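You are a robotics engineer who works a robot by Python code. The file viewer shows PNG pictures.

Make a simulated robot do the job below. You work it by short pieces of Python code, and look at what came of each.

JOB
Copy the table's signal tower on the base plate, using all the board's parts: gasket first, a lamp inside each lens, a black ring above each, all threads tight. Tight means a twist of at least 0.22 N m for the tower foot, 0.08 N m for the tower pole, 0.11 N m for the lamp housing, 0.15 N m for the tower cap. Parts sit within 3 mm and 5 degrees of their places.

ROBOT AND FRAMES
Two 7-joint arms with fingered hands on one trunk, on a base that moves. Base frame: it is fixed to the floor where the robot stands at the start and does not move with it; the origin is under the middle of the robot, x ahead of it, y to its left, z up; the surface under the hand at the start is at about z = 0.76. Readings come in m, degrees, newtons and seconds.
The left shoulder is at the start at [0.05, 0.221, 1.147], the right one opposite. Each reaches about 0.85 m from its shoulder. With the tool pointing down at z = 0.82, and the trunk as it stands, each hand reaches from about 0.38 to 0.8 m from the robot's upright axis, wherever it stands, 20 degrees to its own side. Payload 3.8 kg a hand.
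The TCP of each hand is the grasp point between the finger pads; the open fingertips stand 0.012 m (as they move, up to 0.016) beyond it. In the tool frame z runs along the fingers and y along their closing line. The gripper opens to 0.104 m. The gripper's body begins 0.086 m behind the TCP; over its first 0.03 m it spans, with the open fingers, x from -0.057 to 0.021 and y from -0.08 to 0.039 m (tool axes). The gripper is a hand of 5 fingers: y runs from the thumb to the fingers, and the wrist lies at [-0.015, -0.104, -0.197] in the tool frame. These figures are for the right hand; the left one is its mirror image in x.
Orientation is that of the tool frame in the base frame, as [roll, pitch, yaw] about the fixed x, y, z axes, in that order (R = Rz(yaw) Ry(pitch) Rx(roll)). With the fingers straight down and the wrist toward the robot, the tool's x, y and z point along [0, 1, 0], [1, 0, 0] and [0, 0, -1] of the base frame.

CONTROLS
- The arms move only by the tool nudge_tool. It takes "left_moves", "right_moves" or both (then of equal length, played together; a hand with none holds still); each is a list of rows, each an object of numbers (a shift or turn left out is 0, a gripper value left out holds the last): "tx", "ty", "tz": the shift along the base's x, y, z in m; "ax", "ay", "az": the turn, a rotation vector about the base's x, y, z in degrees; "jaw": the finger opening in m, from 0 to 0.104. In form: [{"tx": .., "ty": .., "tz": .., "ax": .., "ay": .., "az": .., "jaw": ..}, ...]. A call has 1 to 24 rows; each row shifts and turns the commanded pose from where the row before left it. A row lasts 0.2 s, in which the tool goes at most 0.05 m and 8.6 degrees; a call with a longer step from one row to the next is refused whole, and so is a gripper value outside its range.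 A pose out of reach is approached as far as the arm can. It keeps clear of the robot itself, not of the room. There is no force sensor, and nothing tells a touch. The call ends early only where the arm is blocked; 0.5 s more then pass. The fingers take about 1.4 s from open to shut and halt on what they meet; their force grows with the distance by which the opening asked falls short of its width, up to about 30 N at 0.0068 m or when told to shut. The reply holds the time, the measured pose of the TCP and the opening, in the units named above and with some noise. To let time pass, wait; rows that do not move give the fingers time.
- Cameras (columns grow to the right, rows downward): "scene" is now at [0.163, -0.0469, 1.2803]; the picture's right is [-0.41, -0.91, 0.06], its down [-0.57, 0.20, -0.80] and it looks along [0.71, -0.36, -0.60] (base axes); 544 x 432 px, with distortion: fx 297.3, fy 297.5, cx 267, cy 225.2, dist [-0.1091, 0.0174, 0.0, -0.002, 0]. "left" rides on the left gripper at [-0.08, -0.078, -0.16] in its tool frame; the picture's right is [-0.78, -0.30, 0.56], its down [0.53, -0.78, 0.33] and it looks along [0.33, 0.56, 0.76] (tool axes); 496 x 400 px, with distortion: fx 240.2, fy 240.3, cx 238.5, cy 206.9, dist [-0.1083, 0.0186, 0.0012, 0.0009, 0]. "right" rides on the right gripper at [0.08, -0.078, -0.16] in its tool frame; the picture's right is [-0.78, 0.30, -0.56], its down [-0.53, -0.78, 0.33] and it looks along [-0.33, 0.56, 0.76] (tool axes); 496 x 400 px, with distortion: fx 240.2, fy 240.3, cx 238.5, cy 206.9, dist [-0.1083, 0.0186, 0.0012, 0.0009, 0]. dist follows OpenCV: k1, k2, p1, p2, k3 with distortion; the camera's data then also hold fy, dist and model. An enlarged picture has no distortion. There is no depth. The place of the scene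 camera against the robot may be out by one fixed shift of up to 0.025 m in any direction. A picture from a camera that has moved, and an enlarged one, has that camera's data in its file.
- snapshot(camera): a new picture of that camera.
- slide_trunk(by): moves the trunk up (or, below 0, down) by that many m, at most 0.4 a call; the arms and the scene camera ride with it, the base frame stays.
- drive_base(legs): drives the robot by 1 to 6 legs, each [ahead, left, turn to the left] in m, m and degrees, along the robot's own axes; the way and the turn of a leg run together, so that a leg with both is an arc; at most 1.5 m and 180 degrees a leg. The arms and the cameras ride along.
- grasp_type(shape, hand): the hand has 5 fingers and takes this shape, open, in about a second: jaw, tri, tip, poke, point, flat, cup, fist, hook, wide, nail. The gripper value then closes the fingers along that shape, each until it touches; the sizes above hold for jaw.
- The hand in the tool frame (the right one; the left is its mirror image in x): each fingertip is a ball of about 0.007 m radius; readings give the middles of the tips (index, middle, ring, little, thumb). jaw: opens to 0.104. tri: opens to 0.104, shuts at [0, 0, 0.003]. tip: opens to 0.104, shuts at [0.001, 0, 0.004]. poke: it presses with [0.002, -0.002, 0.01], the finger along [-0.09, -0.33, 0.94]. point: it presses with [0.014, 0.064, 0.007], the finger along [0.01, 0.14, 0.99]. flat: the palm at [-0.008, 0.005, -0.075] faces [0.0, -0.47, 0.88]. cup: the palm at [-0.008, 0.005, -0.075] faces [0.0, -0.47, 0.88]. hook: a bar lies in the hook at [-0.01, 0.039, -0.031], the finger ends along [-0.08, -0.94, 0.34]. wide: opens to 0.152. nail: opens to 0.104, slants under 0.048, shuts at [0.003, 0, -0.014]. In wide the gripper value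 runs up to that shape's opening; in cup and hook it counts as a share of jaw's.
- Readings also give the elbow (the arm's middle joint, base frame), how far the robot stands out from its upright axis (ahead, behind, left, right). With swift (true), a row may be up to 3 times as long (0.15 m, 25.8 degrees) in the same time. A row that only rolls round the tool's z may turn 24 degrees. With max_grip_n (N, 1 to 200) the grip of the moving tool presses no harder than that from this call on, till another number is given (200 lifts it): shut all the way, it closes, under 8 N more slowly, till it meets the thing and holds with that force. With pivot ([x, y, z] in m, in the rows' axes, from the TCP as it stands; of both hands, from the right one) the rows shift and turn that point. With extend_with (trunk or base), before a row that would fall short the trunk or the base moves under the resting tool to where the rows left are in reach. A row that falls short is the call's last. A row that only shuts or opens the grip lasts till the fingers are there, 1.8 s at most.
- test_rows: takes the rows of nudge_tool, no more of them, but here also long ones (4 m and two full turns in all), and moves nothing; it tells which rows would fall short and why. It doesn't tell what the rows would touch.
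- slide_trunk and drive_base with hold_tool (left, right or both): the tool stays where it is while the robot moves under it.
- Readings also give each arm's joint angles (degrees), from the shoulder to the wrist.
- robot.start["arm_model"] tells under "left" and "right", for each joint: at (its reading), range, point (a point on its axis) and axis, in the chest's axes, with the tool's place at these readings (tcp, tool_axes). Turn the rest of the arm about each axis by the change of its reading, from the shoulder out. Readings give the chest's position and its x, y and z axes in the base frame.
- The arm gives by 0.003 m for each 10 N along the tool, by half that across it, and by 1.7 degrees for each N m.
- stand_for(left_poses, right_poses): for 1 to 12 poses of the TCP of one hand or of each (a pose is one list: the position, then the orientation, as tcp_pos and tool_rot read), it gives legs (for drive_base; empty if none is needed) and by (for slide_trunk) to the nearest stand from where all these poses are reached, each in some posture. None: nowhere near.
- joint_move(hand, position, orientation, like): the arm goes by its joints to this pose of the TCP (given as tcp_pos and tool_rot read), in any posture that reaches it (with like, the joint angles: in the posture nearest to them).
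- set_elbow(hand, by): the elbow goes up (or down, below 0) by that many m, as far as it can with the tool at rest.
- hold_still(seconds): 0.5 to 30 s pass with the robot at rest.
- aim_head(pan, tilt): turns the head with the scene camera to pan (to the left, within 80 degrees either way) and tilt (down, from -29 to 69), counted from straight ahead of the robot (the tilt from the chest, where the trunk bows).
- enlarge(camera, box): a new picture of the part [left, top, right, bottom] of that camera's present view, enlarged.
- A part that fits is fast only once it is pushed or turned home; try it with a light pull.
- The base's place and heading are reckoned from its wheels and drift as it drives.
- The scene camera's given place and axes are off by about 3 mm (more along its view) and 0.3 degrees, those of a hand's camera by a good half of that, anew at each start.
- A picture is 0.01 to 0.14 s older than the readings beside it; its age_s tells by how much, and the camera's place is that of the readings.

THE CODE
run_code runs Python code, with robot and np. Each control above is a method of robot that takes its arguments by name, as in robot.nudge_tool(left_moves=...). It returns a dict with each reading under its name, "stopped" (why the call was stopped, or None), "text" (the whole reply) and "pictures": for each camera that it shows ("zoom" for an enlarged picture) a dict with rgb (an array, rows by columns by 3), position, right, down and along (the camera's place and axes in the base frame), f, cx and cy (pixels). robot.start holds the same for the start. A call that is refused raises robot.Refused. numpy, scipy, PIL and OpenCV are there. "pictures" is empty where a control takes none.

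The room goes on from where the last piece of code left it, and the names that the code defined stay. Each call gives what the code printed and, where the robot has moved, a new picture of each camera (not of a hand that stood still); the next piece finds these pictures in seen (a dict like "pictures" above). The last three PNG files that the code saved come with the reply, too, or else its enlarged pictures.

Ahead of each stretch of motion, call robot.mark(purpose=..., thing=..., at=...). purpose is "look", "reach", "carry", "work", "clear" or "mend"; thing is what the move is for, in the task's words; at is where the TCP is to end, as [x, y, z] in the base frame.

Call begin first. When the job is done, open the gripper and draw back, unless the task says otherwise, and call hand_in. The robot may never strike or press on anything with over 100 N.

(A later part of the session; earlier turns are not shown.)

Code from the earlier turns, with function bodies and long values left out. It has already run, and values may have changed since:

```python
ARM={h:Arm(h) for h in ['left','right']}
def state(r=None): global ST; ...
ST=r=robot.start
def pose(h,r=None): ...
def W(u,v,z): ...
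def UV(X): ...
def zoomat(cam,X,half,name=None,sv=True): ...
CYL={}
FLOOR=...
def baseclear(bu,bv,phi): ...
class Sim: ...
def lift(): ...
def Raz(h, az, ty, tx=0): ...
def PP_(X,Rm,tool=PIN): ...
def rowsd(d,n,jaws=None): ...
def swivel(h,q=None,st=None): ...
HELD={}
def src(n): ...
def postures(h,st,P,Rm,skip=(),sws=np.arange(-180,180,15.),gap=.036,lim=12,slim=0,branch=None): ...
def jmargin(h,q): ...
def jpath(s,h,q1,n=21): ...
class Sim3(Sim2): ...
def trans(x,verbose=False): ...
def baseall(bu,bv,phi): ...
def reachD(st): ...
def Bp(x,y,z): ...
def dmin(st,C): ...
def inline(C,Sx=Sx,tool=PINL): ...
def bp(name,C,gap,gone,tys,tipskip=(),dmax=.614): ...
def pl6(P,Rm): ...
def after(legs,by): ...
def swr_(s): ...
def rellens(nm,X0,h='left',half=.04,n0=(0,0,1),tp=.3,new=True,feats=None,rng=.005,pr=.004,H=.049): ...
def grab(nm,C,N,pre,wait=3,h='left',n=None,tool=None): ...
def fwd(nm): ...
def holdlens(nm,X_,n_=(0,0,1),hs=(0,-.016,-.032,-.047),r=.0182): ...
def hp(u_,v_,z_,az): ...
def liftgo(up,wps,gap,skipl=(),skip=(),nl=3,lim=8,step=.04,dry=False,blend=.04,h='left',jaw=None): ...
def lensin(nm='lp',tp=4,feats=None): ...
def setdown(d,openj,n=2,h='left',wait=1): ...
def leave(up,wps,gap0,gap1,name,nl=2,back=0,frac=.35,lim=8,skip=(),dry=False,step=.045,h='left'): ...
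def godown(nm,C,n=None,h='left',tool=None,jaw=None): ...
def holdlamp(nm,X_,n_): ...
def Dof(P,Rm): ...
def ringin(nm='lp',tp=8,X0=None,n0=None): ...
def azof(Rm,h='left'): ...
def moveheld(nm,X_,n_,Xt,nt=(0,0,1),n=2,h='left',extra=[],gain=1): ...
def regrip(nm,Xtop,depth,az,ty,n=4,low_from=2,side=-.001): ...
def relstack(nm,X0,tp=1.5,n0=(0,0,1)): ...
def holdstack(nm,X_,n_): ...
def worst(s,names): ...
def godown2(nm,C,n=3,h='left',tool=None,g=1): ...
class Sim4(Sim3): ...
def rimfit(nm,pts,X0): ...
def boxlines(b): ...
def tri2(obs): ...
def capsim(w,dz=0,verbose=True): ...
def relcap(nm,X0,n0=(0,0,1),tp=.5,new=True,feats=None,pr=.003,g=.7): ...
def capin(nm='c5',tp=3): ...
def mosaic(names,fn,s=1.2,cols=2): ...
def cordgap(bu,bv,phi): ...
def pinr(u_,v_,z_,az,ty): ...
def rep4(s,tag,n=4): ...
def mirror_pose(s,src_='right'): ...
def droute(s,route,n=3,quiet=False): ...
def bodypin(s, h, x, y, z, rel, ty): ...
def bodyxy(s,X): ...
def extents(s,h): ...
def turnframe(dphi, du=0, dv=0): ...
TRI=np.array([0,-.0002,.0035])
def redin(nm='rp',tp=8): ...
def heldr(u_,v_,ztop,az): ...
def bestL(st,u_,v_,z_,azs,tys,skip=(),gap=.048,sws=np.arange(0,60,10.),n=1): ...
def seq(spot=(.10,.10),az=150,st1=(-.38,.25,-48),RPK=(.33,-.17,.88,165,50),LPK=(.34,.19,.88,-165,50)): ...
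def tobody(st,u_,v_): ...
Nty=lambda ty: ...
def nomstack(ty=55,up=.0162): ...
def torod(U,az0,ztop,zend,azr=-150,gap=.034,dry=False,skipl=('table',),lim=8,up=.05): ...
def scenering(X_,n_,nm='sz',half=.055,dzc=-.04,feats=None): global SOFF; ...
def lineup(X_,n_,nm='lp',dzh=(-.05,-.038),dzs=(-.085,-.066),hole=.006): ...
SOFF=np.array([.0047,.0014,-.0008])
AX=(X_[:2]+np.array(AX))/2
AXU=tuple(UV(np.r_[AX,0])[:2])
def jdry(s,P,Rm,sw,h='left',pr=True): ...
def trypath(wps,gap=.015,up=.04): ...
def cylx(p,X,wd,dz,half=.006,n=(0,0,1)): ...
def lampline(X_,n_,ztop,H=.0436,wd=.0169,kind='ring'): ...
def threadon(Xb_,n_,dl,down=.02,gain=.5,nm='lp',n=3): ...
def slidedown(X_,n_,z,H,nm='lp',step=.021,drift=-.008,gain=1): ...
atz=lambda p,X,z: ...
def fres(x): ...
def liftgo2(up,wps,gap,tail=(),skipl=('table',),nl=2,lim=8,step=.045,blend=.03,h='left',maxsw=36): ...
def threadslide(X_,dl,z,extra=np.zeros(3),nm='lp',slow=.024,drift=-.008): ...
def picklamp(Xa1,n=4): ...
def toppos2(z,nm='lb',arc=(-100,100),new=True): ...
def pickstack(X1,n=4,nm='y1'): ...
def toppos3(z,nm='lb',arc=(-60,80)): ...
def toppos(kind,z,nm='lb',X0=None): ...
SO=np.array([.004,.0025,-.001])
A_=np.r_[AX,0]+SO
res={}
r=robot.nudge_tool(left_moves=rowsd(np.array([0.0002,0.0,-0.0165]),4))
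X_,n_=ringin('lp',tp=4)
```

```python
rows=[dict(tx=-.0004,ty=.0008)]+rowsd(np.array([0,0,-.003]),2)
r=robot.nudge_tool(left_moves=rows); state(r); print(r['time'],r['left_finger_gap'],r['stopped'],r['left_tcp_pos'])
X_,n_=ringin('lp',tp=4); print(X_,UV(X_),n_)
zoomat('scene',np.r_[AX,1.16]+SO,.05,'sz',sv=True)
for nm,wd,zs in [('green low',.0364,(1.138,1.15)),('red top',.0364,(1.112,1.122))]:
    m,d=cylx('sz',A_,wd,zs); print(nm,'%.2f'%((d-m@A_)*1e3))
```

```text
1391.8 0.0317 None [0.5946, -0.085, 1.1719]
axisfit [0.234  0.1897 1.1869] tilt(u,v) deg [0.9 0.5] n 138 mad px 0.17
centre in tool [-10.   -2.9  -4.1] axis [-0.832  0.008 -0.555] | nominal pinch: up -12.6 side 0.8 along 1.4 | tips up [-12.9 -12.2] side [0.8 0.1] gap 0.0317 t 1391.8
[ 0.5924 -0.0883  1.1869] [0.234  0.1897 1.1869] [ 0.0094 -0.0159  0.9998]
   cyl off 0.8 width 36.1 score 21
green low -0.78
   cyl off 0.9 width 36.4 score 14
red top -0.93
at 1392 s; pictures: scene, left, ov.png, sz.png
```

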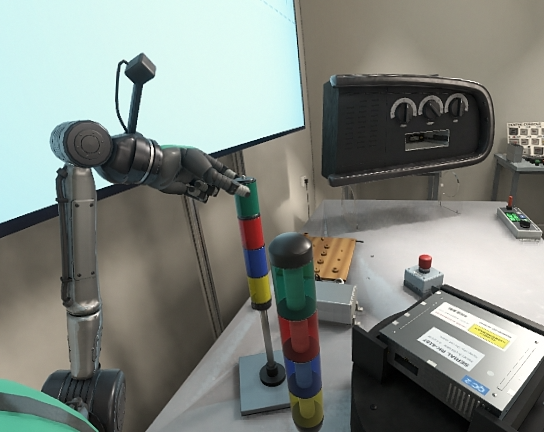

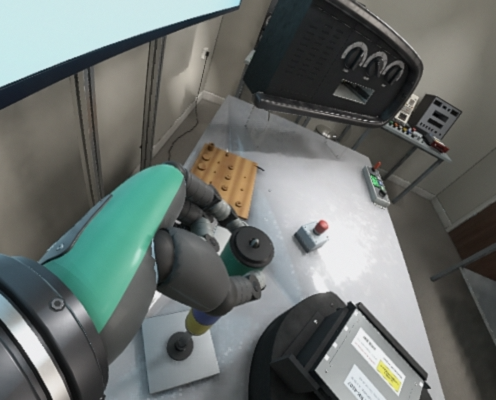

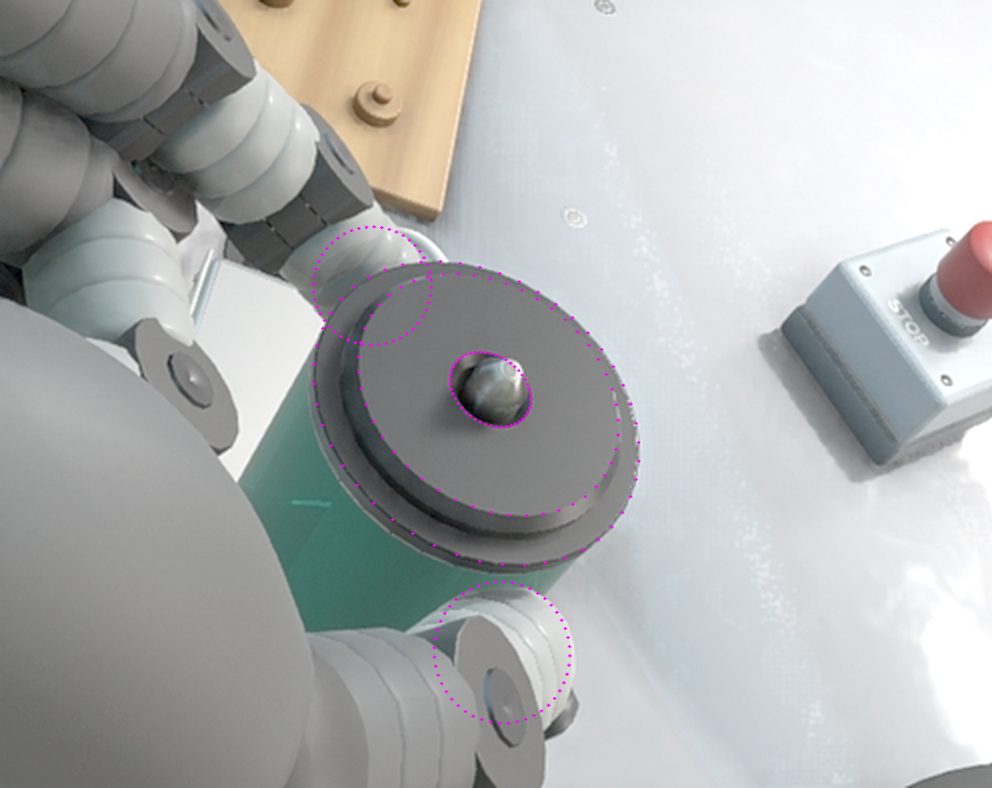

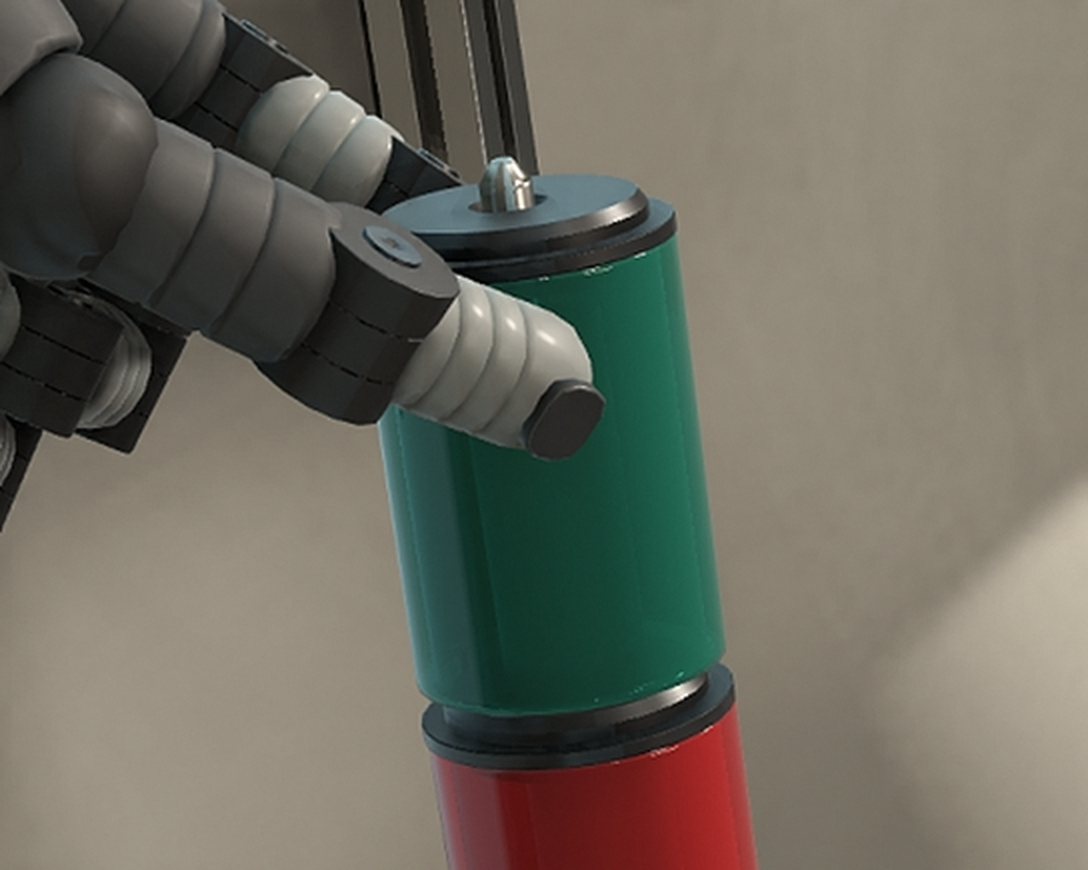

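```python
r=robot.nudge_tool(left_moves=rowsd(np.array([0,0,-.0036]),2)); state(r); print(r['time'],r['left_finger_gap'],r['stopped'],r['left_tcp_pos'])
X_,n_=ringin('lp',tp=4); print(X_,UV(X_),n_)
zoomat('scene',np.r_[AX,1.16]+SO,.05,'sz',sv=True)
for nm,wd,zs in [('green low',.0364,(1.135,1.148)),('red top',.0364,(1.112,1.122))]:
    m,d=cylx('sz',A_,wd,zs); print(nm,'%.2f'%((d-m@A_)*1e3))
```

```text
1392.4 0.0324 None [0.5942, -0.0848, 1.1676]
axisfit [0.2339 0.1888 1.1846] tilt(u,v) deg [ 0.4 -0. ] n 137 mad px 0.16
centre in tool [-10.7  -2.8  -4.5] axis [-0.826  0.005 -0.564] | nominal pinch: up -13.3 side 0.5 along 1.3 | tips up [-13.7 -12.3] side [0.6 1.1] gap 0.0324 t 1392.4
[ 0.5928 -0.0875  1.1846] [0.2339 0.1888 1.1846] [ 0.0067 -0.0033  1.    ]
   cyl off 0.3 width 36.1 score 21
green low -0.34
   cyl off 0.9 width 36.4 score 14
red top -0.87
at 1392 s; pictures: scene, left, ov.png, sz.png
```

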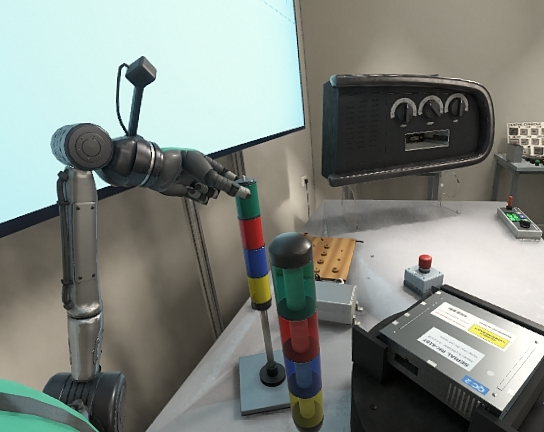

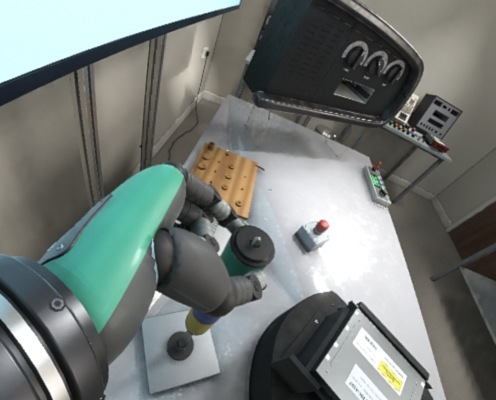

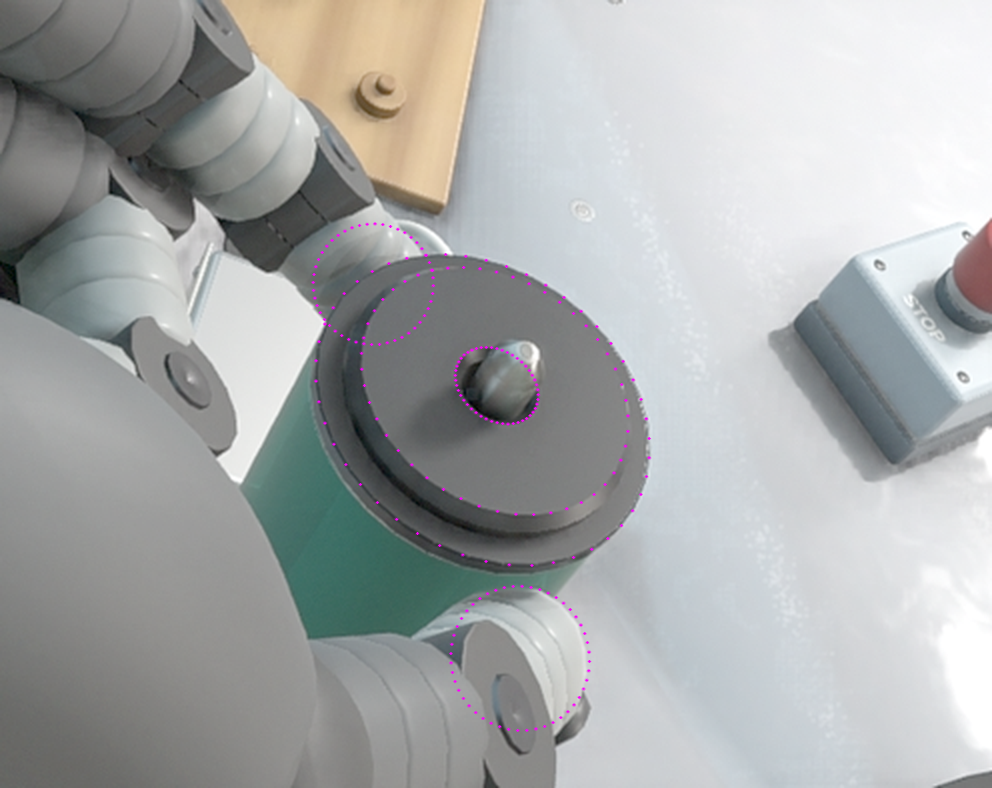

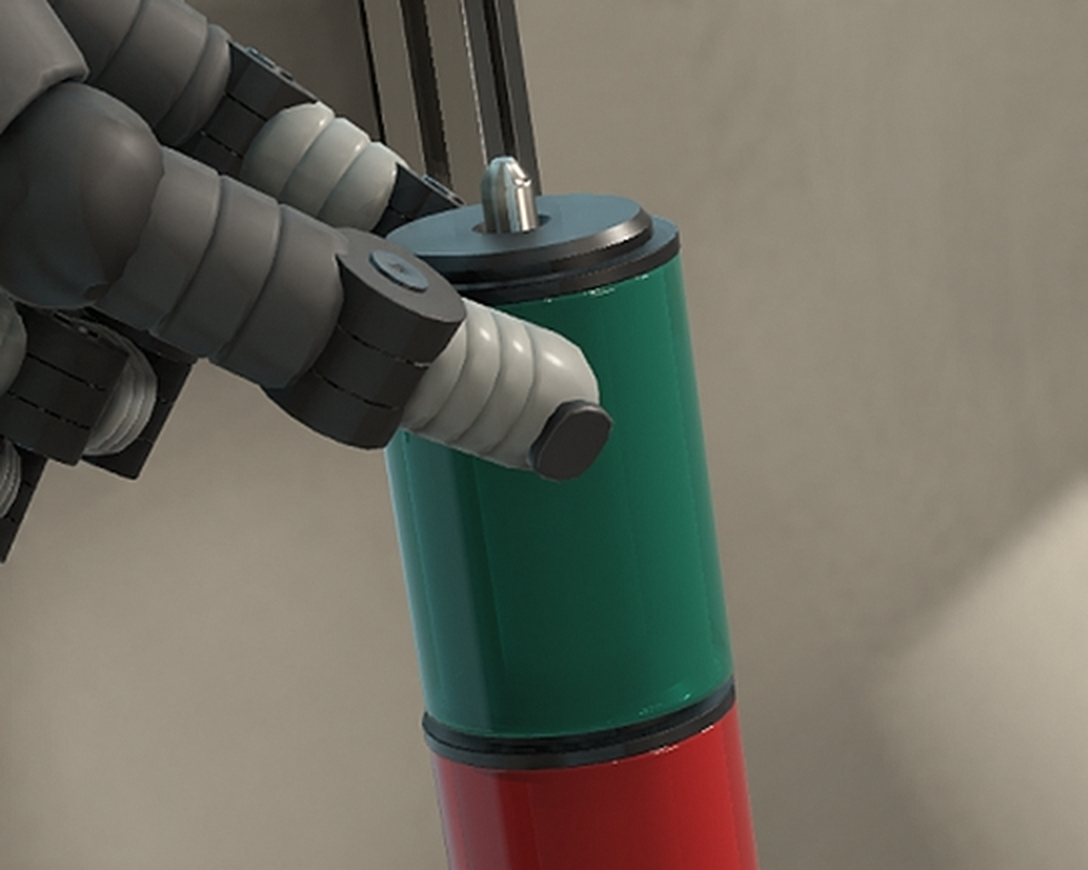

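```python
CYL['stack']=(AXU[0],AXU[1],.0185,.95,1.1845); CYL.pop('tl',None); TOW=('rod','stack','housing','pole')
print(ARM['left'].rng)
st0=Sim().st; print(st0)
CC=W(AXU[0],AXU[1],1.1895)
def scanaz(lf,ty,azs=range(-300,-39,20),sws=np.arange(-10,81,10.),tx=0):
    st=[lf]+list(st0[1:]); print('lift',lf,'ty',ty)
    for az in azs:
        P_,R_=PP_(CC,Raz('left',az,ty,tx),TRI); o=[]
        for sw,q,c,sc_ in postures('left',st,P_,R_,sws=sws,branch=-1,skip=()):
            m=jmargin('left',q); o.append((sw,round(m.min()),int(m.argmin())+1,c[0],sc_))
        ok=[x for x in o if x[1]>=3 and x[3]>=20 and x[4]>-5]
        print('  az',az,' '.join('%d:%d(q%d)/%d/%d'%x for x in ok) if ok else 'none '+' '.join('%d:%d(q%d)/%d/%d'%x for x in sorted(o,key=lambda x:-x[1])[:2]))
for lf in (.15,.23):
    for ty in (0,20): scanaz(lf,ty)
```

```text
[[ -66.  170.]
 [ -23.  147.]
 [-147.  147.]
 [   2.  144.]
 [-164.  164.]
 [-115.  115.]
 [-172.  172.]]
[-0.01999999999999999, np.float64(-0.336734784034519), np.float64(0.4196132759674597), np.float64(21.89540454394438)]
lift 0.15 ty 0
  az -300 none 
  az -280 none 
  az -260 none 
  az -240 none 
  az -220 none 
Traceback (most recent call last):
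  File "code750", line 14, in <module>
    for ty in (0,20): scanaz(lf,ty)
                      ~~~~~~^^^^^^^
  File "code750", line 9, in scanaz
    for sw,q,c,sc_ in postures('left',st,P_,R_,sws=sws,branch=-1,skip=()):
                      ~~~~~~~~^^^^^^^^^^^^^^^^^^^^^^^^^^^^^^^^^^^^^^^^^^^
  File "code428", line 5, in postures
    PP=Pc+ARM[h].fk(q,True)[2]@Rc.T; Xa,rad,names=armspheres(PP); c=clear_pts(UVs(Xa[1:]),rad[1:],names[1:],skip=skip,top=1)[0]; sc_=selfclear(h,PP,P,Rm,Pc,Rc)
                                                                    ~~~~~~~~~^^^^^^^^^^^^^^^^^^^^^^^^^^^^^^^^^^^^^^^^^^^^^^^
  File "code114", line 15, in clear_pts
    L=[(k,U,np.array(b_)) for k,b_ in BOX.items()]+[(k,np.c_[(U[:,:2]-o[0])@dd_,(U[:,:2]-o[0])@wd,U[:,2]],np.array(o[1:])) for k,o in OBX.items()]
                                                                                ~~~~~~~~~~~~~~^~~
ValueError: matmul: Input operand 1 does not have enough dimensions (has 0, gufunc core with signature (n?,k),(k,m?)->(n?,m?) requires 1)
at 1392 s; pictures: none, as the robot has not moved
```

```python
wd=np.array([.45,.893]); wd/=np.linalg.norm(wd)
for lf in (.15,.23):
    for ty in (0,20): scanaz(lf,ty)
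```

```text
lift 0.15 ty 0
  az -300 none 
  az -280 none 
  az -260 none 
  az -240 none 
  az -220 none 
  az -200 60:4(q6)/20/260
  az -180 40:5(q6)/55/227 50:10(q6)/25/250
  az -160 30:7(q6)/76/210 40:13(q6)/40/235
  az -140 20:4(q6)/102/195 30:10(q6)/65/218 40:17(q6)/32/241
  az -120 30:9(q6)/61/225 40:16(q6)/32/244
  az -100 30:5(q6)/65/229 40:11(q6)/39/246
  az -80 40:3(q6)/54/244 50:9(q6)/34/256
  az -60 60:4(q6)/43/257 70:9(q6)/33/262 80:13(q6)/28/264
  az -40 none 
lift 0.15 ty 20
  az -300 none 
  az -280 none 
  az -260 none 
  az -240 none 
  az -220 none 
  az -200 none 80:12(q6)/-15/249 70:6(q6)/-3/249
  az -180 40:6(q6)/51/223
  az -160 20:6(q6)/115/177 30:10(q6)/73/206 40:16(q6)/34/233
  az -140 10:3(q6)/130/167 20:9(q6)/98/191 30:15(q6)/59/216 40:22(q6)/23/240
  az -120 20:8(q6)/87/203 30:15(q6)/52/225 40:22(q6)/22/246
  az -100 20:3(q6)/85/213 30:10(q6)/56/230 40:16(q6)/30/247
  az -80 40:8(q6)/48/245 50:14(q6)/29/257
  az -60 60:7(q6)/48/255 70:11(q6)/39/259 80:15(q6)/34/261
  az -40 none 
lift 0.23 ty 0
  az -300 none 
  az -280 none 
  az -260 none 
  az -240 none 
  az -220 -10:5(q6)/41/55 70:4(q6)/21/258
  az -200 -10:8(q6)/56/52 0:5(q6)/74/73 10:3(q6)/97/103 30:3(q6)/107/169 40:5(q6)/72/201 50:8(q6)/42/228
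  az -180 -10:8(q6)/72/59 0:7(q6)/94/80 10:7(q6)/119/110 20:9(q6)/130/143 30:11(q6)/91/177 40:15(q6)/56/208 50:19(q6)/25/235
  az -160 -10:6(q6)/74/74 0:7(q6)/106/94 10:9(q6)/138/122 20:13(q6)/117/154 30:17(q6)/79/186 40:22(q6)/44/215
  az -140 0:4(q6)/109/112 10:8(q6)/145/137 20:13(q6)/107/165 30:19(q6)/71/194 40:25(q6)/38/221
  az -120 10:4(q6)/126/153 20:10(q6)/101/177 30:16(q6)/68/202 40:23(q6)/38/227
  az -100 20:4(q6)/101/187 30:10(q6)/71/209 40:17(q6)/44/229 50:24(q6)/20/248
  az -80 40:8(q6)/57/230 50:14(q6)/36/245
  az -60 50:4(q6)/58/240 60:9(q6)/44/250 70:14(q6)/33/258 80:19(q6)/26/263
  az -40 80:7(q6)/57/251
lift 0.23 ty 20
  az -300 none 
  az -280 none 
  az -260 none 
  az -240 none 
  az -220 -10:7(q6)/43/30
  az -200 -10:12(q6)/62/24 0:8(q6)/77/50 10:5(q6)/95/86 20:3(q6)/113/123 40:4(q6)/69/195 50:6(q6)/38/225
  az -180 -10:13(q6)/82/33 0:12(q6)/102/60 10:11(q6)/124/95 20:12(q6)/130/133 30:14(q6)/87/170 40:17(q6)/50/203
  az -160 -10:11(q6)/95/54 0:12(q6)/124/78 10:14(q6)/148/111 20:17(q6)/114/146 30:21(q6)/74/179 40:24(q4)/38/209
  az -140 -10:6(q6)/91/82 0:9(q6)/127/102 10:14(q6)/130/129 20:19(q6)/101/160 30:24(q6)/64/190 40:30(q6)/31/217
  az -120 0:5(q6)/101/127 10:10(q6)/101/150 20:16(q6)/94/175 30:22(q6)/60/202 40:29(q6)/30/226
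  az -100 10:4(q6)/86/168 20:10(q6)/86/189 30:16(q6)/63/210 40:22(q6)/37/231
  az -80 30:7(q6)/76/215 40:13(q6)/53/231 50:19(q6)/33/246
  az -60 50:7(q6)/63/239 60:12(q6)/50/248 70:16(q6)/41/255 80:20(q6)/35/259
  az -40 80:6(q6)/81/242
at 1392 s; pictures: none, as the robot has not moved
```

```python
cu,cv=CYL['cap'][:2]
def capg(az,ty,z=.7695,u_=None,v_=None): return PP_(W(cu if u_ is None else u_,cv if v_ is None else v_,z),Raz('left',az,ty),TRI)
P0,R0=pose('left'); f_=R0[:,2].copy(); f_[2]=0; f_/=np.linalg.norm(f_); print(UV(P0),UV(P0-.045*f_))
for az,ty in [(-180,10),(-170,10),(-190,10),(-175,15)]:
    s=Sim4(held={},gap=.047,shape='tip',skip=TOW); s.arms('back',left=[(P0-.04*f_+[0,0,.01],R0)]); s.worst={}; s.skip=(); s.gap=.055
    s.arms('go',blend=.04,left=[capg(-160,45,1.15,.25,.07),capg(az,25,1.0,.38,.04),capg(az,ty,.83)]); rep4(s,'go %d %d'%(az,ty),3); s.arep(3)
    s.shape='tri'; s.skip=('cap','capd','capt','table'); s.arms('down',left=[capg(az,ty)]); rep4(s,'  down',3); s.arep(3)
    s.arms('up',left=[capg(az,ty,.81)]); s.gap=.036; s.trunk('trunk',.225); rep4(s,'  trunk',3); s.arep(3)
    s.arms('over',blend=.04,left=[capg(-185,ty,1.2,.40,.09),capg(-190,ty,1.235,*AXU)]); rep4(s,'  over',3); s.arep(3)
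    s.skip=TOW; s.arms('set',left=[capg(-190,ty,1.19,*AXU)]); rep4(s,'  set',3)
    s.arms('turn',blend=0.001,left=[capg(a,ty,1.19,*AXU) for a in range(-180,-84,8)]); rep4(s,'  turn',3); s.arep(3)
```

```text
.9, 'bench', 'r', 'elbow'), (69.6, 'housing', 'l', 'fore'), (69.6, 'stack', 'l', 'fore')] self {'l': 219.7, 'r': 22.4} sw 40.8 4.6 L [0.46 0.05 0.77] [ 51.  46.  -8.  42.  34. -52.  24.] R [-0.1   0.69  0.74]
   arm: [(69.6, 'housing', 'fore', 'down'), (69.6, 'stack', 'fore', 'down'), (81.5, 'pole', 'fore', 'down')] sw (10.3, 44.8) jm (9, np.int64(6))
  trunk err 0.0051 [(34.9, 'bench', 'r', 'elbow'), (54.2, 'stack', 'l', 'fore'), (59.5, 'screen', 'l', 'palm')] self {'l': 212.6, 'r': 22.4} sw 86.2 7.6 L [0.46 0.05 1.06] [ 68.  38. -14.  11.  28. -44.  15.] R [-0.1   0.69  0.99]
   arm: [(54.2, 'stack', 'fore', 'trunk'), (68.2, 'rod', 'fore', 'trunk'), (71.3, 'housing', 'fore', 'up')] sw (10.3, 87.0) jm (9, np.int64(6))
  over err 0.1900 [(55.3, 'screen', 'l', 'little'), (72.4, 'cab', '', 'base'), (107.2, 'stack', 'l', 'fore')] self {'l': 180.2, 'r': 26.2} sw -144.3 7.6 L [0.37 0.19 1.26] [100.  23. -40.   2.  23. -94.  35.] R [-0.1   0.69  0.99]
   arm: [(81.9, 'screen', 'wr', 'over'), (107.2, 'stack', 'fore', 'over'), (111.1, 'rod', 'fore', 'over')] sw (-156.6, 87.0) jm (9, np.int64(6))
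  set err 0.1941 [(72.4, 'cab', '', 'base'), (146.2, 'turn', 'r', 'tip'), (180.0, 'model', 'l', 'elbow')] self {'l': 180.7, 'r': 26.2} sw -135.8 7.6 L [0.38 0.19 1.2 ] [ 94.  24. -46.   2.  31. -89.  37.] R [-0.1   0.69  0.99]
  turn err 0.1945 [(66.5, 'screen', 'l', 'wr'), (72.4, 'cab', '', 'base'), (146.2, 'turn', 'r', 'tip')] self {'l': 184.6, 'r': 26.2} sw -131.2 7.6 L [0.3  0.17 1.19] [  88.   39.  -48.    2.   87. -104.  -73.] R [-0.1   0.69  0.99]
   arm: [(66.5, 'screen', 'wr', 'turn'), (179.0, 'rod', 'fore', 'turn'), (179.5, 'stack', 'fore', 'turn')] sw (-156.6, 87.0) jm (9, np.int64(6))
go -170 10 err 0.0002 [(28.3, 'stack', 'l', 'tip'), (32.4, 'screen', 'l', 'wrist'), (34.9, 'bench', 'r', 'elbow')] self {'l': 228.3, 'r': 22.4} sw 37.9 4.6 L [0.46 0.05 0.83] [ 54.  49.  -5.  46.  41. -59.  10.] R [-0.1   0.69  0.74]
   arm: [(32.6, 'screen', 'wr', 'go'), (84.8, 'stack', 'fore', 'go'), (91.4, 'housing', 'fore', 'go')] sw (10.3, 42.4) jm (9, np.int64(6))
  down err 0.0000 [(34.9, 'bench', 'r', 'elbow'), (72.4, 'cab', '', 'base'), (77.5, 'housing', 'l', 'fore')] self {'l': 221.2, 'r': 22.4} sw 36.9 4.6 L [0.46 0.05 0.77] [ 54.  46.  -6.  36.  42. -51.   6.] R [-0.1   0.69  0.74]
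   arm: [(77.5, 'housing', 'fore', 'down'), (77.6, 'stack', 'fore', 'down'), (89.7, 'pole', 'fore', 'down')] sw (10.3, 42.4) jm (9, np.int64(6))
  trunk err 0.0178 [(34.9, 'bench', 'r', 'elbow'), (59.9, 'screen', 'l', 'wrist'), (64.6, 'stack', 'l', 'fore')] self {'l': 216.3, 'r': 22.4} sw 47.4 7.6 L [0.45 0.06 1.06] [ 63.  44. -30.  21.  52. -47.   5.] R [-0.1   0.69  0.99]
   arm: [(60.0, 'screen', 'wr', 'trunk'), (64.6, 'stack', 'fore', 'trunk'), (79.5, 'housing', 'fore', 'up')] sw (10.3, 74.1) jm (9, np.int64(6))
  over err 0.0000 [(-22.7, 'screen', 'l', 'elbow'), (29.5, 'rod', 'l', 'tip'), (34.5, 'stack', 'l', 'tip')] self {'l': 224.7, 'r': 26.2} sw 79.7 7.6 L [0.23 0.19 1.24] [ 34.  83. -23. 119.  54. -92.  88.] R [-0.1   0.69  0.99]
   arm: [(-22.7, 'screen', 'elbow', 'over'), (110.5, 'stack', 'fore', 'over'), (118.3, 'rod', 'fore', 'over')] sw (10.3, 79.7) jm (9, np.int64(6))
  set err 0.0000 [(-26.8, 'screen', 'l', 'elbow'), (72.4, 'cab', '', 'base'), (146.2, 'turn', 'r', 'tip')] self {'l': 264.5, 'r': 26.2} sw 85.0 7.6 L [0.23 0.19 1.19] [ 29.  85. -26. 120.  51. -85.  92.] R [-0.1   0.69  0.99]
  turn err 0.0000 [(-41.3, 'screen', 'l', 'elbow'), (72.4, 'cab', '', 'base'), (146.2, 'turn', 'r', 'tip')] self {'l': 266.1, 'r': 26.2} sw 78.1 7.6 L [0.23 0.19 1.19] [ 39.  80. -30.  85. 112. -75. -39.] R [-0.1   0.69  0.99]
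   arm: [(-41.3, 'screen', 'elbow', 'turn'), (174.7, 'stack', 'wr', 'set'), (175.2, 'rod', 'wr', 'turn')] sw (10.3, 102.0) jm (9, np.int64(6))
go -190 10 err 0.0002 [(28.3, 'stack', 'l', 'tip'), (34.9, 'bench', 'r', 'elbow'), (35.8, 'screen', 'l', 'wrist')] self {'l': 227.4, 'r': 22.4} sw 43.2 4.6 L [0.46 0.05 0.83] [ 51.  49. -10.  53.  28. -63.  41.] R [-0.1   0.69  0.74]
   arm: [(35.9, 'screen', 'wr', 'go'), (60.9, 'stack', 'wr', 'go'), (69.9, 'housing', 'fore', 'go')] sw (10.3, 47.0) jm (9, np.int64(6))
  down err 0.0000 [(34.9, 'bench', 'r', 'elbow'), (57.2, 'housing', 'l', 'fore'), (57.7, 'stack', 'l', 'fore')] self {'l': 218.4, 'r': 22.4} sw 43.4 4.6 L [0.46 0.05 0.77] [ 50.  46. -11.  45.  27. -55.  41.] R [-0.1   0.69  0.74]
   arm: [(57.2, 'housing', 'fore', 'down'), (57.7, 'stack', 'fore', 'down'), (68.9, 'pole', 'fore', 'down')] sw (10.3, 47.0) jm (9, np.int64(6))
  trunk err 0.0022 [(34.9, 'bench', 'r', 'elbow'), (45.4, 'stack', 'l', 'fore'), (58.4, 'housing', 'l', 'fore')] self {'l': 209.4, 'r': 22.4} sw 98.1 7.6 L [0.46 0.05 1.06] [ 69.  37. -18.  11.  21. -45.  32.] R [-0.1   0.69  0.99]
   arm: [(45.4, 'stack', 'fore', 'trunk'), (58.4, 'housing', 'fore', 'up'), (60.4, 'rod', 'fore', 'trunk')] sw (10.3, 98.1) jm (9, np.int64(6))
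  over err 0.0001 [(29.5, 'rod', 'l', 'tip'), (30.5, 'screen', 'l', 'elbow'), (34.6, 'stack', 'l', 'tip')] self {'l': 211.5, 'r': 26.2} sw 50.3 7.6 L [0.23 0.19 1.24] [  21.   57.    3.  119.   33. -108.   70.] R [-0.1   0.69  0.99]
   arm: [(30.5, 'screen', 'elbow', 'over'), (87.6, 'stack', 'fore', 'over'), (93.5, 'rod', 'fore', 'over')] sw (10.3, 98.1) jm (7, np.int64(6))
  set err 0.0002 [(26.4, 'screen', 'l', 'elbow'), (72.4, 'cab', '', 'base'), (146.2, 'turn', 'r', 'tip')] self {'l': 237.0, 'r': 26.2} sw 51.6 7.6 L [0.23 0.19 1.19] [  12.   55.    5.  120.   30. -103.   72.] R [-0.1   0.69  0.99]
  turn err 0.0000 [(7.4, 'screen', 'l', 'elbow'), (72.4, 'cab', '', 'base'), (146.2, 'turn', 'r', 'tip')] self {'l': 238.6, 'r': 26.2} sw 48.5 7.6 L [0.23 0.19 1.19] [ 25.  59.   4.  85.  89. -94. -35.] R [-0.1   0.69  0.99]
   arm: [(7.4, 'screen', 'elbow', 'turn'), (174.7, 'stack', 'wr', 'turn'), (175.2, 'rod', 'wr', 'turn')] sw (10.3, 98.1) jm (7, np.int64(6))
go -175 15 err 0.0002 [(28.3, 'stack', 'l', 'tip'), (34.1, 'screen', 'l', 'wrist'), (34.9, 'bench', 'r', 'elbow')] self {'l': 227.4, 'r': 22.4} sw 39.2 4.6 L [0.46 0.05 0.83] [ 48.  49.  -3.  52.  36. -59.  28.] R [-0.1   0.69  0.74]
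   arm: [(34.3, 'screen', 'wr', 'go'), (84.5, 'stack', 'fore', 'go'), (89.1, 'housing', 'fore', 'go')] sw (10.3, 42.7) jm (9, np.int64(6))
  down err 0.0000 [(34.9, 'bench', 'r', 'elbow'), (72.4, 'cab', '', 'base'), (79.0, 'housing', 'l', 'fore')] self {'l': 218.5, 'r': 22.4} sw 38.8 4.6 L [0.46 0.05 0.77] [ 48.  46.  -4.  44.  36. -51.  25.] R [-0.1   0.69  0.74]
   arm: [(79.0, 'housing', 'fore', 'down'), (79.0, 'stack', 'fore', 'down'), (90.6, 'pole', 'fore', 'down')] sw (10.3, 42.7) jm (9, np.int64(6))
  trunk err 0.0026 [(34.9, 'bench', 'r', 'elbow'), (56.7, 'screen', 'l', 'palm'), (67.7, 'stack', 'l', 'fore')] self {'l': 214.2, 'r': 22.4} sw 79.4 7.6 L [0.46 0.05 1.06] [ 67.  39. -11.  11.  31. -43.  14.] R [-0.1   0.69  0.99]
   arm: [(66.3, 'screen', 'wr', 'trunk'), (67.7, 'stack', 'fore', 'trunk'), (80.4, 'housing', 'fore', 'up')] sw (10.3, 79.4) jm (9, np.int64(6))
  over err 0.1970 [(49.6, 'screen', 'l', 'palm'), (72.4, 'cab', '', 'base'), (110.1, 'stack', 'l', 'fore')] self {'l': 179.7, 'r': 26.2} sw -143.9 7.6 L [0.38 0.19 1.26] [100.  23. -40.   2.  22. -94.  44.] R [-0.1   0.69  0.99]
   arm: [(70.7, 'screen', 'wr', 'over'), (110.1, 'stack', 'fore', 'over'), (115.2, 'rod', 'fore', 'over')] sw (-158.1, 79.4) jm (9, np.int64(6))
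  set err 0.2012 [(72.4, 'cab', '', 'base'), (146.2, 'turn', 'r', 'tip'), (179.3, 'model', 'l', 'elbow')] self {'l': 180.2, 'r': 26.2} sw -135.1 7.6 L [0.38 0.19 1.2 ] [ 94.  23. -47.   2.  30. -89.  46.] R [-0.1   0.69  0.99]
  turn err 0.2011 [(56.1, 'screen', 'l', 'wr'), (72.4, 'cab', '', 'base'), (146.2, 'turn', 'r', 'tip')] self {'l': 184.1, 'r': 26.2} sw -130.1 7.6 L [0.3  0.17 1.19] [  88.   40.  -48.    2.   90. -104.  -65.] R [-0.1   0.69  0.99]
   arm: [(56.1, 'screen', 'wr', 'turn'), (177.6, 'postA', 'wr', 'turn'), (177.8, 'stack', 'fore', 'turn')] sw (-158.1, 79.4) jm (9, np.int64(6))
at 1392 s; pictures: none, as the robot has not moved
```

```python
import copy
az,ty=-180,10
s=Sim4(held={},gap=.047,shape='tip',skip=TOW); s.arms('back',left=[(P0-.04*f_+[0,0,.01],R0)]); s.worst={}; s.skip=(); s.gap=.055
s.arms('go',blend=.04,left=[capg(-160,45,1.15,.25,.08),capg(az,25,1.0,.38,.05),capg(az,ty,.83)]); rep4(s,'go %d %d'%(az,ty),3); s.arep(3)
s.shape='tri'; s.skip=('cap','capd','capt','table'); s.arms('down',left=[capg(az,ty)]); rep4(s,'  down',3); s.arep(3); s.gap=.036
s1=copy.deepcopy(s)
for (u_,v_,z_,a_) in [(.36,.07,1.0,-180),(.33,.08,.99,-170),(.38,.08,.95,-180)]:
    s=copy.deepcopy(s1); s.swr=(99,-99); s.jm=(99,0)
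    s.arms('up',left=[capg(az,ty,.86),capg(a_,ty,z_,u_,v_)]); rep4(s,'up',3); s.trunk('trunk',.225); rep4(s,'  trunk',3); s.arep(3)
    s.arms('over',blend=.04,left=[capg(-185,ty,1.245,.30,.13),capg(-190,ty,1.235,*AXU)]); rep4(s,'  over',3); s.arep(3)
    s.skip=TOW; s.arms('set',left=[capg(-190,ty,1.19,*AXU)]); rep4(s,'  set',3)
    s.arms('turn',blend=0.001,left=[capg(a,ty,1.19,*AXU) for a in range(-180,-84,8)]); rep4(s,'  turn',3); s.arep(3)
```

```text
go -180 10 err 0.0002 [(27.1, 'stack', 'l', 'tip'), (34.9, 'bench', 'r', 'elbow'), (43.5, 'rod', 'l', 'tip')] self {'l': 228.4, 'r': 22.4} sw 41.3 4.6 L [0.46 0.05 0.83] [ 52.  50.  -8.  50.  35. -61.  27.] R [-0.1   0.69  0.74]
   arm: [(44.5, 'screen', 'wr', 'go'), (76.0, 'stack', 'wr', 'go'), (82.4, 'housing', 'fore', 'go')] sw (10.3, 45.2) jm (9, np.int64(6))
  down err 0.0000 [(34.9, 'bench', 'r', 'elbow'), (69.7, 'housing', 'l', 'fore'), (69.8, 'stack', 'l', 'fore')] self {'l': 219.9, 'r': 22.4} sw 41.1 4.6 L [0.46 0.05 0.77] [ 51.  46.  -8.  42.  34. -52.  24.] R [-0.1   0.69  0.74]
   arm: [(69.7, 'housing', 'fore', 'down'), (69.8, 'stack', 'fore', 'down'), (81.6, 'pole', 'fore', 'down')] sw (10.3, 45.2) jm (9, np.int64(6))
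up err 0.0000 [(31.8, 'stack', 'l', 'cam'), (34.9, 'bench', 'r', 'elbow'), (45.5, 'rod', 'l', 'cam')] self {'l': 222.5, 'r': 22.4} sw 48.9 4.6 L [0.36 0.07 1.  ] [ 33.  65.  11.  90.  46. -89.  40.] R [-0.1   0.69  0.74]
  trunk err 0.0002 [(31.8, 'screen', 'l', 'elbow'), (35.2, 'stack', 'l', 'cam'), (42.1, 'bench', 'r', 'elbow')] self {'l': 249.7, 'r': 23.1} sw 45.2 7.6 L [0.36 0.07 1.25] [ 40.  60.  -3.  79.  40. -86.  38.] R [-0.1   0.69  0.99]
   arm: [(31.8, 'screen', 'elbow', 'trunk'), (55.4, 'stack', 'wr', 'up'), (69.8, 'rod', 'wr', 'up')] sw (41.2, 48.9) jm (26, np.int64(6))
  over err 0.0000 [(21.3, 'screen', 'l', 'elbow'), (38.0, 'rod', 'l', 'tip'), (42.6, 'stack', 'l', 'tip')] self {'l': 245.6, 'r': 26.2} sw 52.4 7.6 L [0.23 0.19 1.24] [  21.   59.    2.  119.   35. -107.   72.] R [-0.1   0.69  0.99]
   arm: [(21.3, 'screen', 'elbow', 'over'), (207.6, 'rod', 'wr', 'over'), (210.5, 'stack', 'wr', 'over')] sw (41.2, 52.4) jm (8, np.int64(6))
  set err 0.0002 [(20.5, 'screen', 'l', 'elbow'), (72.4, 'cab', '', 'base'), (146.2, 'turn', 'r', 'tip')] self {'l': 242.4, 'r': 26.2} sw 53.9 7.6 L [0.23 0.19 1.19] [  12.   57.    4.  120.   32. -102.   73.] R [-0.1   0.69  0.99]
  turn err 0.0000 [(2.6, 'screen', 'l', 'elbow'), (72.4, 'cab', '', 'base'), (146.2, 'turn', 'r', 'tip')] self {'l': 244.0, 'r': 26.2} sw 50.1 7.6 L [0.23 0.19 1.19] [ 25.  60.   3.  85.  90. -93. -35.] R [-0.1   0.69  0.99]
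   arm: [(2.6, 'screen', 'elbow', 'turn'), (174.7, 'stack', 'wr', 'turn'), (175.2, 'rod', 'wr', 'turn')] sw (41.2, 54.2) jm (8, np.int64(6))
up err 0.0000 [(-2.6, 'stack', 'l', 'cam'), (11.5, 'rod', 'l', 'cam'), (34.9, 'bench', 'r', 'elbow')] self {'l': 222.7, 'r': 22.4} sw 48.9 4.6 L [0.33 0.08 0.99] [ 19.  64.  24.  97.  52. -87.  32.] R [-0.1   0.69  0.74]
  trunk err 0.0001 [(-0.5, 'stack', 'l', 'cam'), (11.4, 'screen', 'l', 'elbow'), (11.6, 'rod', 'l', 'cam')] self {'l': 258.1, 'r': 23.1} sw 49.3 7.6 L [0.33 0.08 1.24] [ 26.  64.   6.  87.  49. -83.  32.] R [-0.1   0.69  0.99]
   arm: [(11.4, 'screen', 'elbow', 'trunk'), (65.3, 'stack', 'wr', 'up'), (72.8, 'housing', 'fore', 'up')] sw (41.2, 50.8) jm (28, np.int64(6))
  over err 0.0000 [(13.5, 'screen', 'l', 'elbow'), (38.0, 'rod', 'l', 'tip'), (42.6, 'stack', 'l', 'tip')] self {'l': 248.3, 'r': 26.2} sw 53.6 7.6 L [0.23 0.19 1.24] [  21.   60.    2.  119.   36. -107.   72.] R [-0.1   0.69  0.99]
   arm: [(13.5, 'screen', 'elbow', 'over'), (207.6, 'rod', 'wr', 'over'), (210.5, 'stack', 'wr', 'over')] sw (41.2, 53.6) jm (8, np.int64(6))
  set err 0.0002 [(17.4, 'screen', 'l', 'elbow'), (72.4, 'cab', '', 'base'), (146.2, 'turn', 'r', 'tip')] self {'l': 245.3, 'r': 26.2} sw 55.1 7.6 L [0.23 0.19 1.19] [  12.   59.    4.  120.   32. -101.   74.] R [-0.1   0.69  0.99]
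  turn err 0.0000 [(0.0, 'screen', 'l', 'elbow'), (72.4, 'cab', '', 'base'), (146.2, 'turn', 'r', 'tip')] self {'l': 246.9, 'r': 26.2} sw 51.0 7.6 L [0.23 0.19 1.19] [ 25.  61.   2.  85.  91. -92. -35.] R [-0.1   0.69  0.99]
   arm: [(0.0, 'screen', 'elbow', 'turn'), (174.7, 'stack', 'wr', 'turn'), (175.2, 'rod', 'wr', 'turn')] sw (41.2, 55.4) jm (8, np.int64(6))
up err 0.0000 [(34.9, 'bench', 'r', 'elbow'), (47.0, 'stack', 'l', 'cam'), (60.7, 'rod', 'l', 'cam')] self {'l': 222.7, 'r': 22.4} sw 50.0 4.6 L [0.38 0.08 0.95] [ 32.  62.   7.  87.  42. -82.  41.] R [-0.1   0.69  0.74]
  trunk err 0.0002 [(42.1, 'bench', 'r', 'elbow'), (46.0, 'screen', 'l', 'elbow'), (46.7, 'stack', 'l', 'cam')] self {'l': 239.4, 'r': 23.1} sw 45.0 7.6 L [0.38 0.08 1.2 ] [ 38.  56.  -6.  75.  37. -80.  38.] R [-0.1   0.69  0.99]
   arm: [(46.0, 'screen', 'elbow', 'trunk'), (48.6, 'stack', 'wr', 'trunk'), (63.2, 'rod', 'wr', 'trunk')] sw (41.2, 50.0) jm (33, np.int64(6))
  over err 0.0000 [(23.1, 'screen', 'l', 'elbow'), (38.0, 'rod', 'l', 'tip'), (42.6, 'stack', 'l', 'tip')] self {'l': 241.9, 'r': 26.2} sw 51.7 7.6 L [0.23 0.19 1.24] [  21.   58.    2.  119.   34. -108.   71.] R [-0.1   0.69  0.99]
   arm: [(23.1, 'screen', 'elbow', 'over'), (179.6, 'stack', 'fore', 'over'), (180.8, 'rod', 'wr', 'over')] sw (41.2, 51.7) jm (7, np.int64(6))
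  set err 0.0002 [(22.5, 'screen', 'l', 'elbow'), (72.4, 'cab', '', 'base'), (146.2, 'turn', 'r', 'tip')] self {'l': 240.6, 'r': 26.2} sw 53.1 7.6 L [0.23 0.19 1.19] [  12.   57.    4.  120.   31. -102.   73.] R [-0.1   0.69  0.99]
  turn err 0.0000 [(4.2, 'screen', 'l', 'elbow'), (72.4, 'cab', '', 'base'), (146.2, 'turn', 'r', 'tip')] self {'l': 242.2, 'r': 26.2} sw 49.6 7.6 L [0.23 0.19 1.19] [ 25.  60.   3.  85.  90. -93. -35.] R [-0.1   0.69  0.99]
   arm: [(4.2, 'screen', 'elbow', 'turn'), (174.7, 'stack', 'wr', 'turn'), (175.2, 'rod', 'wr', 'turn')] sw (41.2, 53.4) jm (7, np.int64(6))
at 1392 s; pictures: none, as the robot has not moved
```

```python
def azrange(st,ty,sw,zc=1.19,mj=8,mc=35,azs=np.arange(-260,-20,10)):
    ok=[];info={}
    for az in azs:
        P_,R_=PP_(W(AXU[0],AXU[1],zc),Raz('left',az,ty),TRI)
        for sw_,q,c,sc_ in postures('left',st,P_,R_,sws=np.array([float(sw)]),branch=-1):
            if jmargin('left',q).min()>=mj and c[0]>=mc and sc_>10: ok.append(int(az)); info[az]=(round(jmargin('left',q).min()),c[0])
    return (min(ok),max(ok),len(ok)) if ok else None
for du,dv,dphi in [(0,0,0),(-.04,0,0),(0,.05,0),(.02,.05,0),(.02,.1,0),(.04,.1,0),(.04,.15,0)]:
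    st=[.228,st0[1]+du,st0[2]+dv,st0[3]+dphi]
    print((du,dv,dphi),'base',baseclear(*st[1:]),[(sw,azrange(st,10,sw)) for sw in (30,40,50,60,70)])
```

```text
(0, 0, 0) base (72.4, 'cab', 'base') [(30, (-180, -90, 10)), (40, (-190, -80, 11)), (50, (-80, -70, 2)), (60, (-60, -60, 1)), (70, (-60, -50, 2))]
(-0.04, 0, 0) base (54.9, 'bench', 'base') [(30, (-190, -90, 11)), (40, (-190, -80, 12)), (50, (-200, -70, 6)), (60, (-80, -60, 3)), (70, (-80, -60, 3))]
(0, 0.05, 0) base (57.1, 'bench', 'base') [(30, (-190, -100, 10)), (40, (-190, -90, 11)), (50, (-200, -70, 14)), (60, (-200, -70, 6)), (70, (-210, -60, 5))]
(0.02, 0.05, 0) base (52.4, 'cab', 'base') [(30, (-180, -100, 9)), (40, (-190, -90, 11)), (50, (-200, -80, 13)), (60, (-200, -70, 4)), (70, (-80, -60, 3))]
(0.02, 0.1, 0) base (52.4, 'cab', 'base') [(30, (-190, -110, 9)), (40, (-200, -90, 12)), (50, (-200, -80, 13)), (60, (-210, -70, 22)), (70, (-220, -60, 26))]
(0.04, 0.1, 0) base (32.4, 'cab', 'base') [(30, (-190, -110, 9)), (40, (-200, -90, 12)), (50, (-200, -80, 18)), (60, (-210, -70, 24)), (70, (-210, -60, 27))]
(0.04, 0.15, 0) base (32.4, 'cab', 'base') [(30, (-200, -110, 10)), (40, (-200, -100, 11)), (50, (-210, -90, 21)), (60, (-220, -80, 26)), (70, (-220, -70, 29))]
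at 1392 s; pictures: none, as the robot has not moved
```

```python
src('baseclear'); print(FLOOR); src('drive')
print(ST.get('standing out (ahead, behind, left, right)'),[k for k in ST])
for du,dv in [(.01,.1),(.01,.13),(.02,.12)]:
    st=[.228,st0[1]+du,st0[2]+dv,st0[3]]; print((du,dv),baseclear(*st[1:]))
    for az in range(-230,-40,20):
        P_,R_=PP_(W(AXU[0],AXU[1],1.19),Raz('left',az,10),TRI); o={}
        for sw,q,c,sc_ in postures('left',st,P_,R_,sws=np.arange(40,101,15.),branch=-1):
            m=jmargin('left',q)
            if sw not in o or m.min()>o[sw][1]: o[sw]=(sw,round(m.min()),int(m.argmin())+1,c[0],c[1][:3])
        print('  az',az,' '.join('%d:%d(q%d)/%d%s'%x for x in o.values()))
```

```text
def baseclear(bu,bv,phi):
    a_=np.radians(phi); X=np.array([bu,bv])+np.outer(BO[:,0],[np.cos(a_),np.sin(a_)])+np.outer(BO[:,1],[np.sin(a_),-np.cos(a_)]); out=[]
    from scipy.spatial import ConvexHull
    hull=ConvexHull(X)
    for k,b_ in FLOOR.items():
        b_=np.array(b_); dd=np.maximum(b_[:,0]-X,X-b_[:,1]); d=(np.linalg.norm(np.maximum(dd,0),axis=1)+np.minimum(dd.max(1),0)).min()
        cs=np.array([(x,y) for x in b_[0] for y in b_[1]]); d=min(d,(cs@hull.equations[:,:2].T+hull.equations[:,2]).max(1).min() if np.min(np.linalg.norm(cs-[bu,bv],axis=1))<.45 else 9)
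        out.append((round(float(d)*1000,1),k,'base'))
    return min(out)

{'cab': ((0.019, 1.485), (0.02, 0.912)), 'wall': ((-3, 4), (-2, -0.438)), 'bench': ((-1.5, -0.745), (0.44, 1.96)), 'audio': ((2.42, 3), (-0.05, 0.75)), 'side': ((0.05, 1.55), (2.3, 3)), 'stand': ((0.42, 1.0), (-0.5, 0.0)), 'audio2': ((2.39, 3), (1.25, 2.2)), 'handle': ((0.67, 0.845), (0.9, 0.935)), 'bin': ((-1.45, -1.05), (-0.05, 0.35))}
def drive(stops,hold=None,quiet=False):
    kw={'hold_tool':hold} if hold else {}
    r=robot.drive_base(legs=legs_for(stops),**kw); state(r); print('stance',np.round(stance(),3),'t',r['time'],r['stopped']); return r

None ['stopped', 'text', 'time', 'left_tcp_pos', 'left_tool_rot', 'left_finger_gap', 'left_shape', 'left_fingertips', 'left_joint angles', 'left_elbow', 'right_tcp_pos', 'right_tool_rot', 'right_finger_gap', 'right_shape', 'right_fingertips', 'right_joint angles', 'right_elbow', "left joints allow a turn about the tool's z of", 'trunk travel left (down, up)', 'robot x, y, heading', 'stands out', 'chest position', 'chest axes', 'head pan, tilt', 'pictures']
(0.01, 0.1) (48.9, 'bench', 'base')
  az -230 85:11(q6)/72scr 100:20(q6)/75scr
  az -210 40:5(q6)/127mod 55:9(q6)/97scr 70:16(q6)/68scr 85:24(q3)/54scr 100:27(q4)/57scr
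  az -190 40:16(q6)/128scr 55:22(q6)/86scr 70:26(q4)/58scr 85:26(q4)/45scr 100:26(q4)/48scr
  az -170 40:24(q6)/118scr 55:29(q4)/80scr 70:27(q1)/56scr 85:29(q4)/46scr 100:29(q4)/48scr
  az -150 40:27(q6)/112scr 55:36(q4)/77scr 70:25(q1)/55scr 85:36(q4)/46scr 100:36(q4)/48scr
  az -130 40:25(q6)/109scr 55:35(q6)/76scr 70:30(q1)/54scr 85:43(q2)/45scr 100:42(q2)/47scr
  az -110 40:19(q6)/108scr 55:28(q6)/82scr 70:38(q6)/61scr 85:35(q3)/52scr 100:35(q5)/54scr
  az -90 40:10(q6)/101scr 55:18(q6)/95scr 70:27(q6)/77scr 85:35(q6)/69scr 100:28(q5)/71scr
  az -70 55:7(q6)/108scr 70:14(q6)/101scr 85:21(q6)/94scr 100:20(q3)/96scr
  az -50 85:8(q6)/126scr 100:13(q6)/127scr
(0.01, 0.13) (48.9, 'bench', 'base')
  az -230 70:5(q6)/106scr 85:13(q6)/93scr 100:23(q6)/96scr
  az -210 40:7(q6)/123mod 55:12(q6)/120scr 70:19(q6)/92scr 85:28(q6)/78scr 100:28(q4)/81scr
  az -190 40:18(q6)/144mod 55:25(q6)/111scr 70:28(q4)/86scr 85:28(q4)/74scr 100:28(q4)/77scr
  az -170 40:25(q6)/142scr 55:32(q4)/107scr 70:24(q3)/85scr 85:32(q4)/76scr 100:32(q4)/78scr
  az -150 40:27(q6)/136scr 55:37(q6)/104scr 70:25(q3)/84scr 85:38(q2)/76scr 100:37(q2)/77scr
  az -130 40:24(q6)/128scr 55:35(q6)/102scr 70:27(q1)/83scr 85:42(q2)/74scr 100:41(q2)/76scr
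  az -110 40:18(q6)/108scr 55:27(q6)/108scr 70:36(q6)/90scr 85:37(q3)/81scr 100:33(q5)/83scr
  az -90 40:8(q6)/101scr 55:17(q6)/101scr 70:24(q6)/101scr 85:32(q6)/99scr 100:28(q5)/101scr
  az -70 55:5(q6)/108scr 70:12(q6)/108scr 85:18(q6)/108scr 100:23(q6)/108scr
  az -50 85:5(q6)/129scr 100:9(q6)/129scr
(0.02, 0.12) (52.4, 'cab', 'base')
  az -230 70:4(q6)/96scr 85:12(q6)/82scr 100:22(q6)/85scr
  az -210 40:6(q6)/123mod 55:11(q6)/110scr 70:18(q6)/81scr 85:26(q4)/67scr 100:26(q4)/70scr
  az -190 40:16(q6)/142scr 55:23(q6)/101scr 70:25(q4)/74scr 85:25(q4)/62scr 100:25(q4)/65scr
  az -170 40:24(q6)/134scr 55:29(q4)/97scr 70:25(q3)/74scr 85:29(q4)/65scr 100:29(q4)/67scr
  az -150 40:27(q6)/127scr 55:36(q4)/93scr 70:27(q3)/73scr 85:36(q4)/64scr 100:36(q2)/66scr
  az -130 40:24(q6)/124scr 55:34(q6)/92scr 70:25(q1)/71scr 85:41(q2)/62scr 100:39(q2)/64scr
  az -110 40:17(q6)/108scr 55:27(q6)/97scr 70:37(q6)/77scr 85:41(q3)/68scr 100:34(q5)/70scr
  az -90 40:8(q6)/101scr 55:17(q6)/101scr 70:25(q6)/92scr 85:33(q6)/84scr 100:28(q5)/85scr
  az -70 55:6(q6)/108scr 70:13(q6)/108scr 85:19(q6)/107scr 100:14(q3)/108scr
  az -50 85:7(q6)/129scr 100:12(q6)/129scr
at 1392 s; pictures: none, as the robot has not moved
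```

```python
robot.mark(purpose='clear',thing='green lens with its black ring',at=(P0-.04*f_+[0,0,.01]).round(3).tolist())
r=robot.nudge_tool(left_moves=[dict(jaw=.048)]); state(r); HELD.pop('left',None); print(r['left_finger_gap'])
zoomat('scene',np.r_[AX,1.16]+SO,.05,'sz',sv=True)
wps=[capg(-160,45,1.15,.25,.08),capg(-180,25,1.0,.38,.05),capg(-180,10,.83)]
leave(.01,wps,.048,.055,TOW,nl=2,back=.04,dry=True)
```

```text
0.0471
rows 15 lift [(80.2, 'screen', 'wrist'), (132.6, 'table', 'elbow')] go [(27.1, 'stack', 'tip'), (43.5, 'rod', 'tip'), (44.4, 'screen', 'wrist')] err 0.0002 q [ 52.  50.  -8.  50.  35. -61.  27.] jm 54.0 sw 41.3
at 1394 s; pictures: scene, left, sz.png
```

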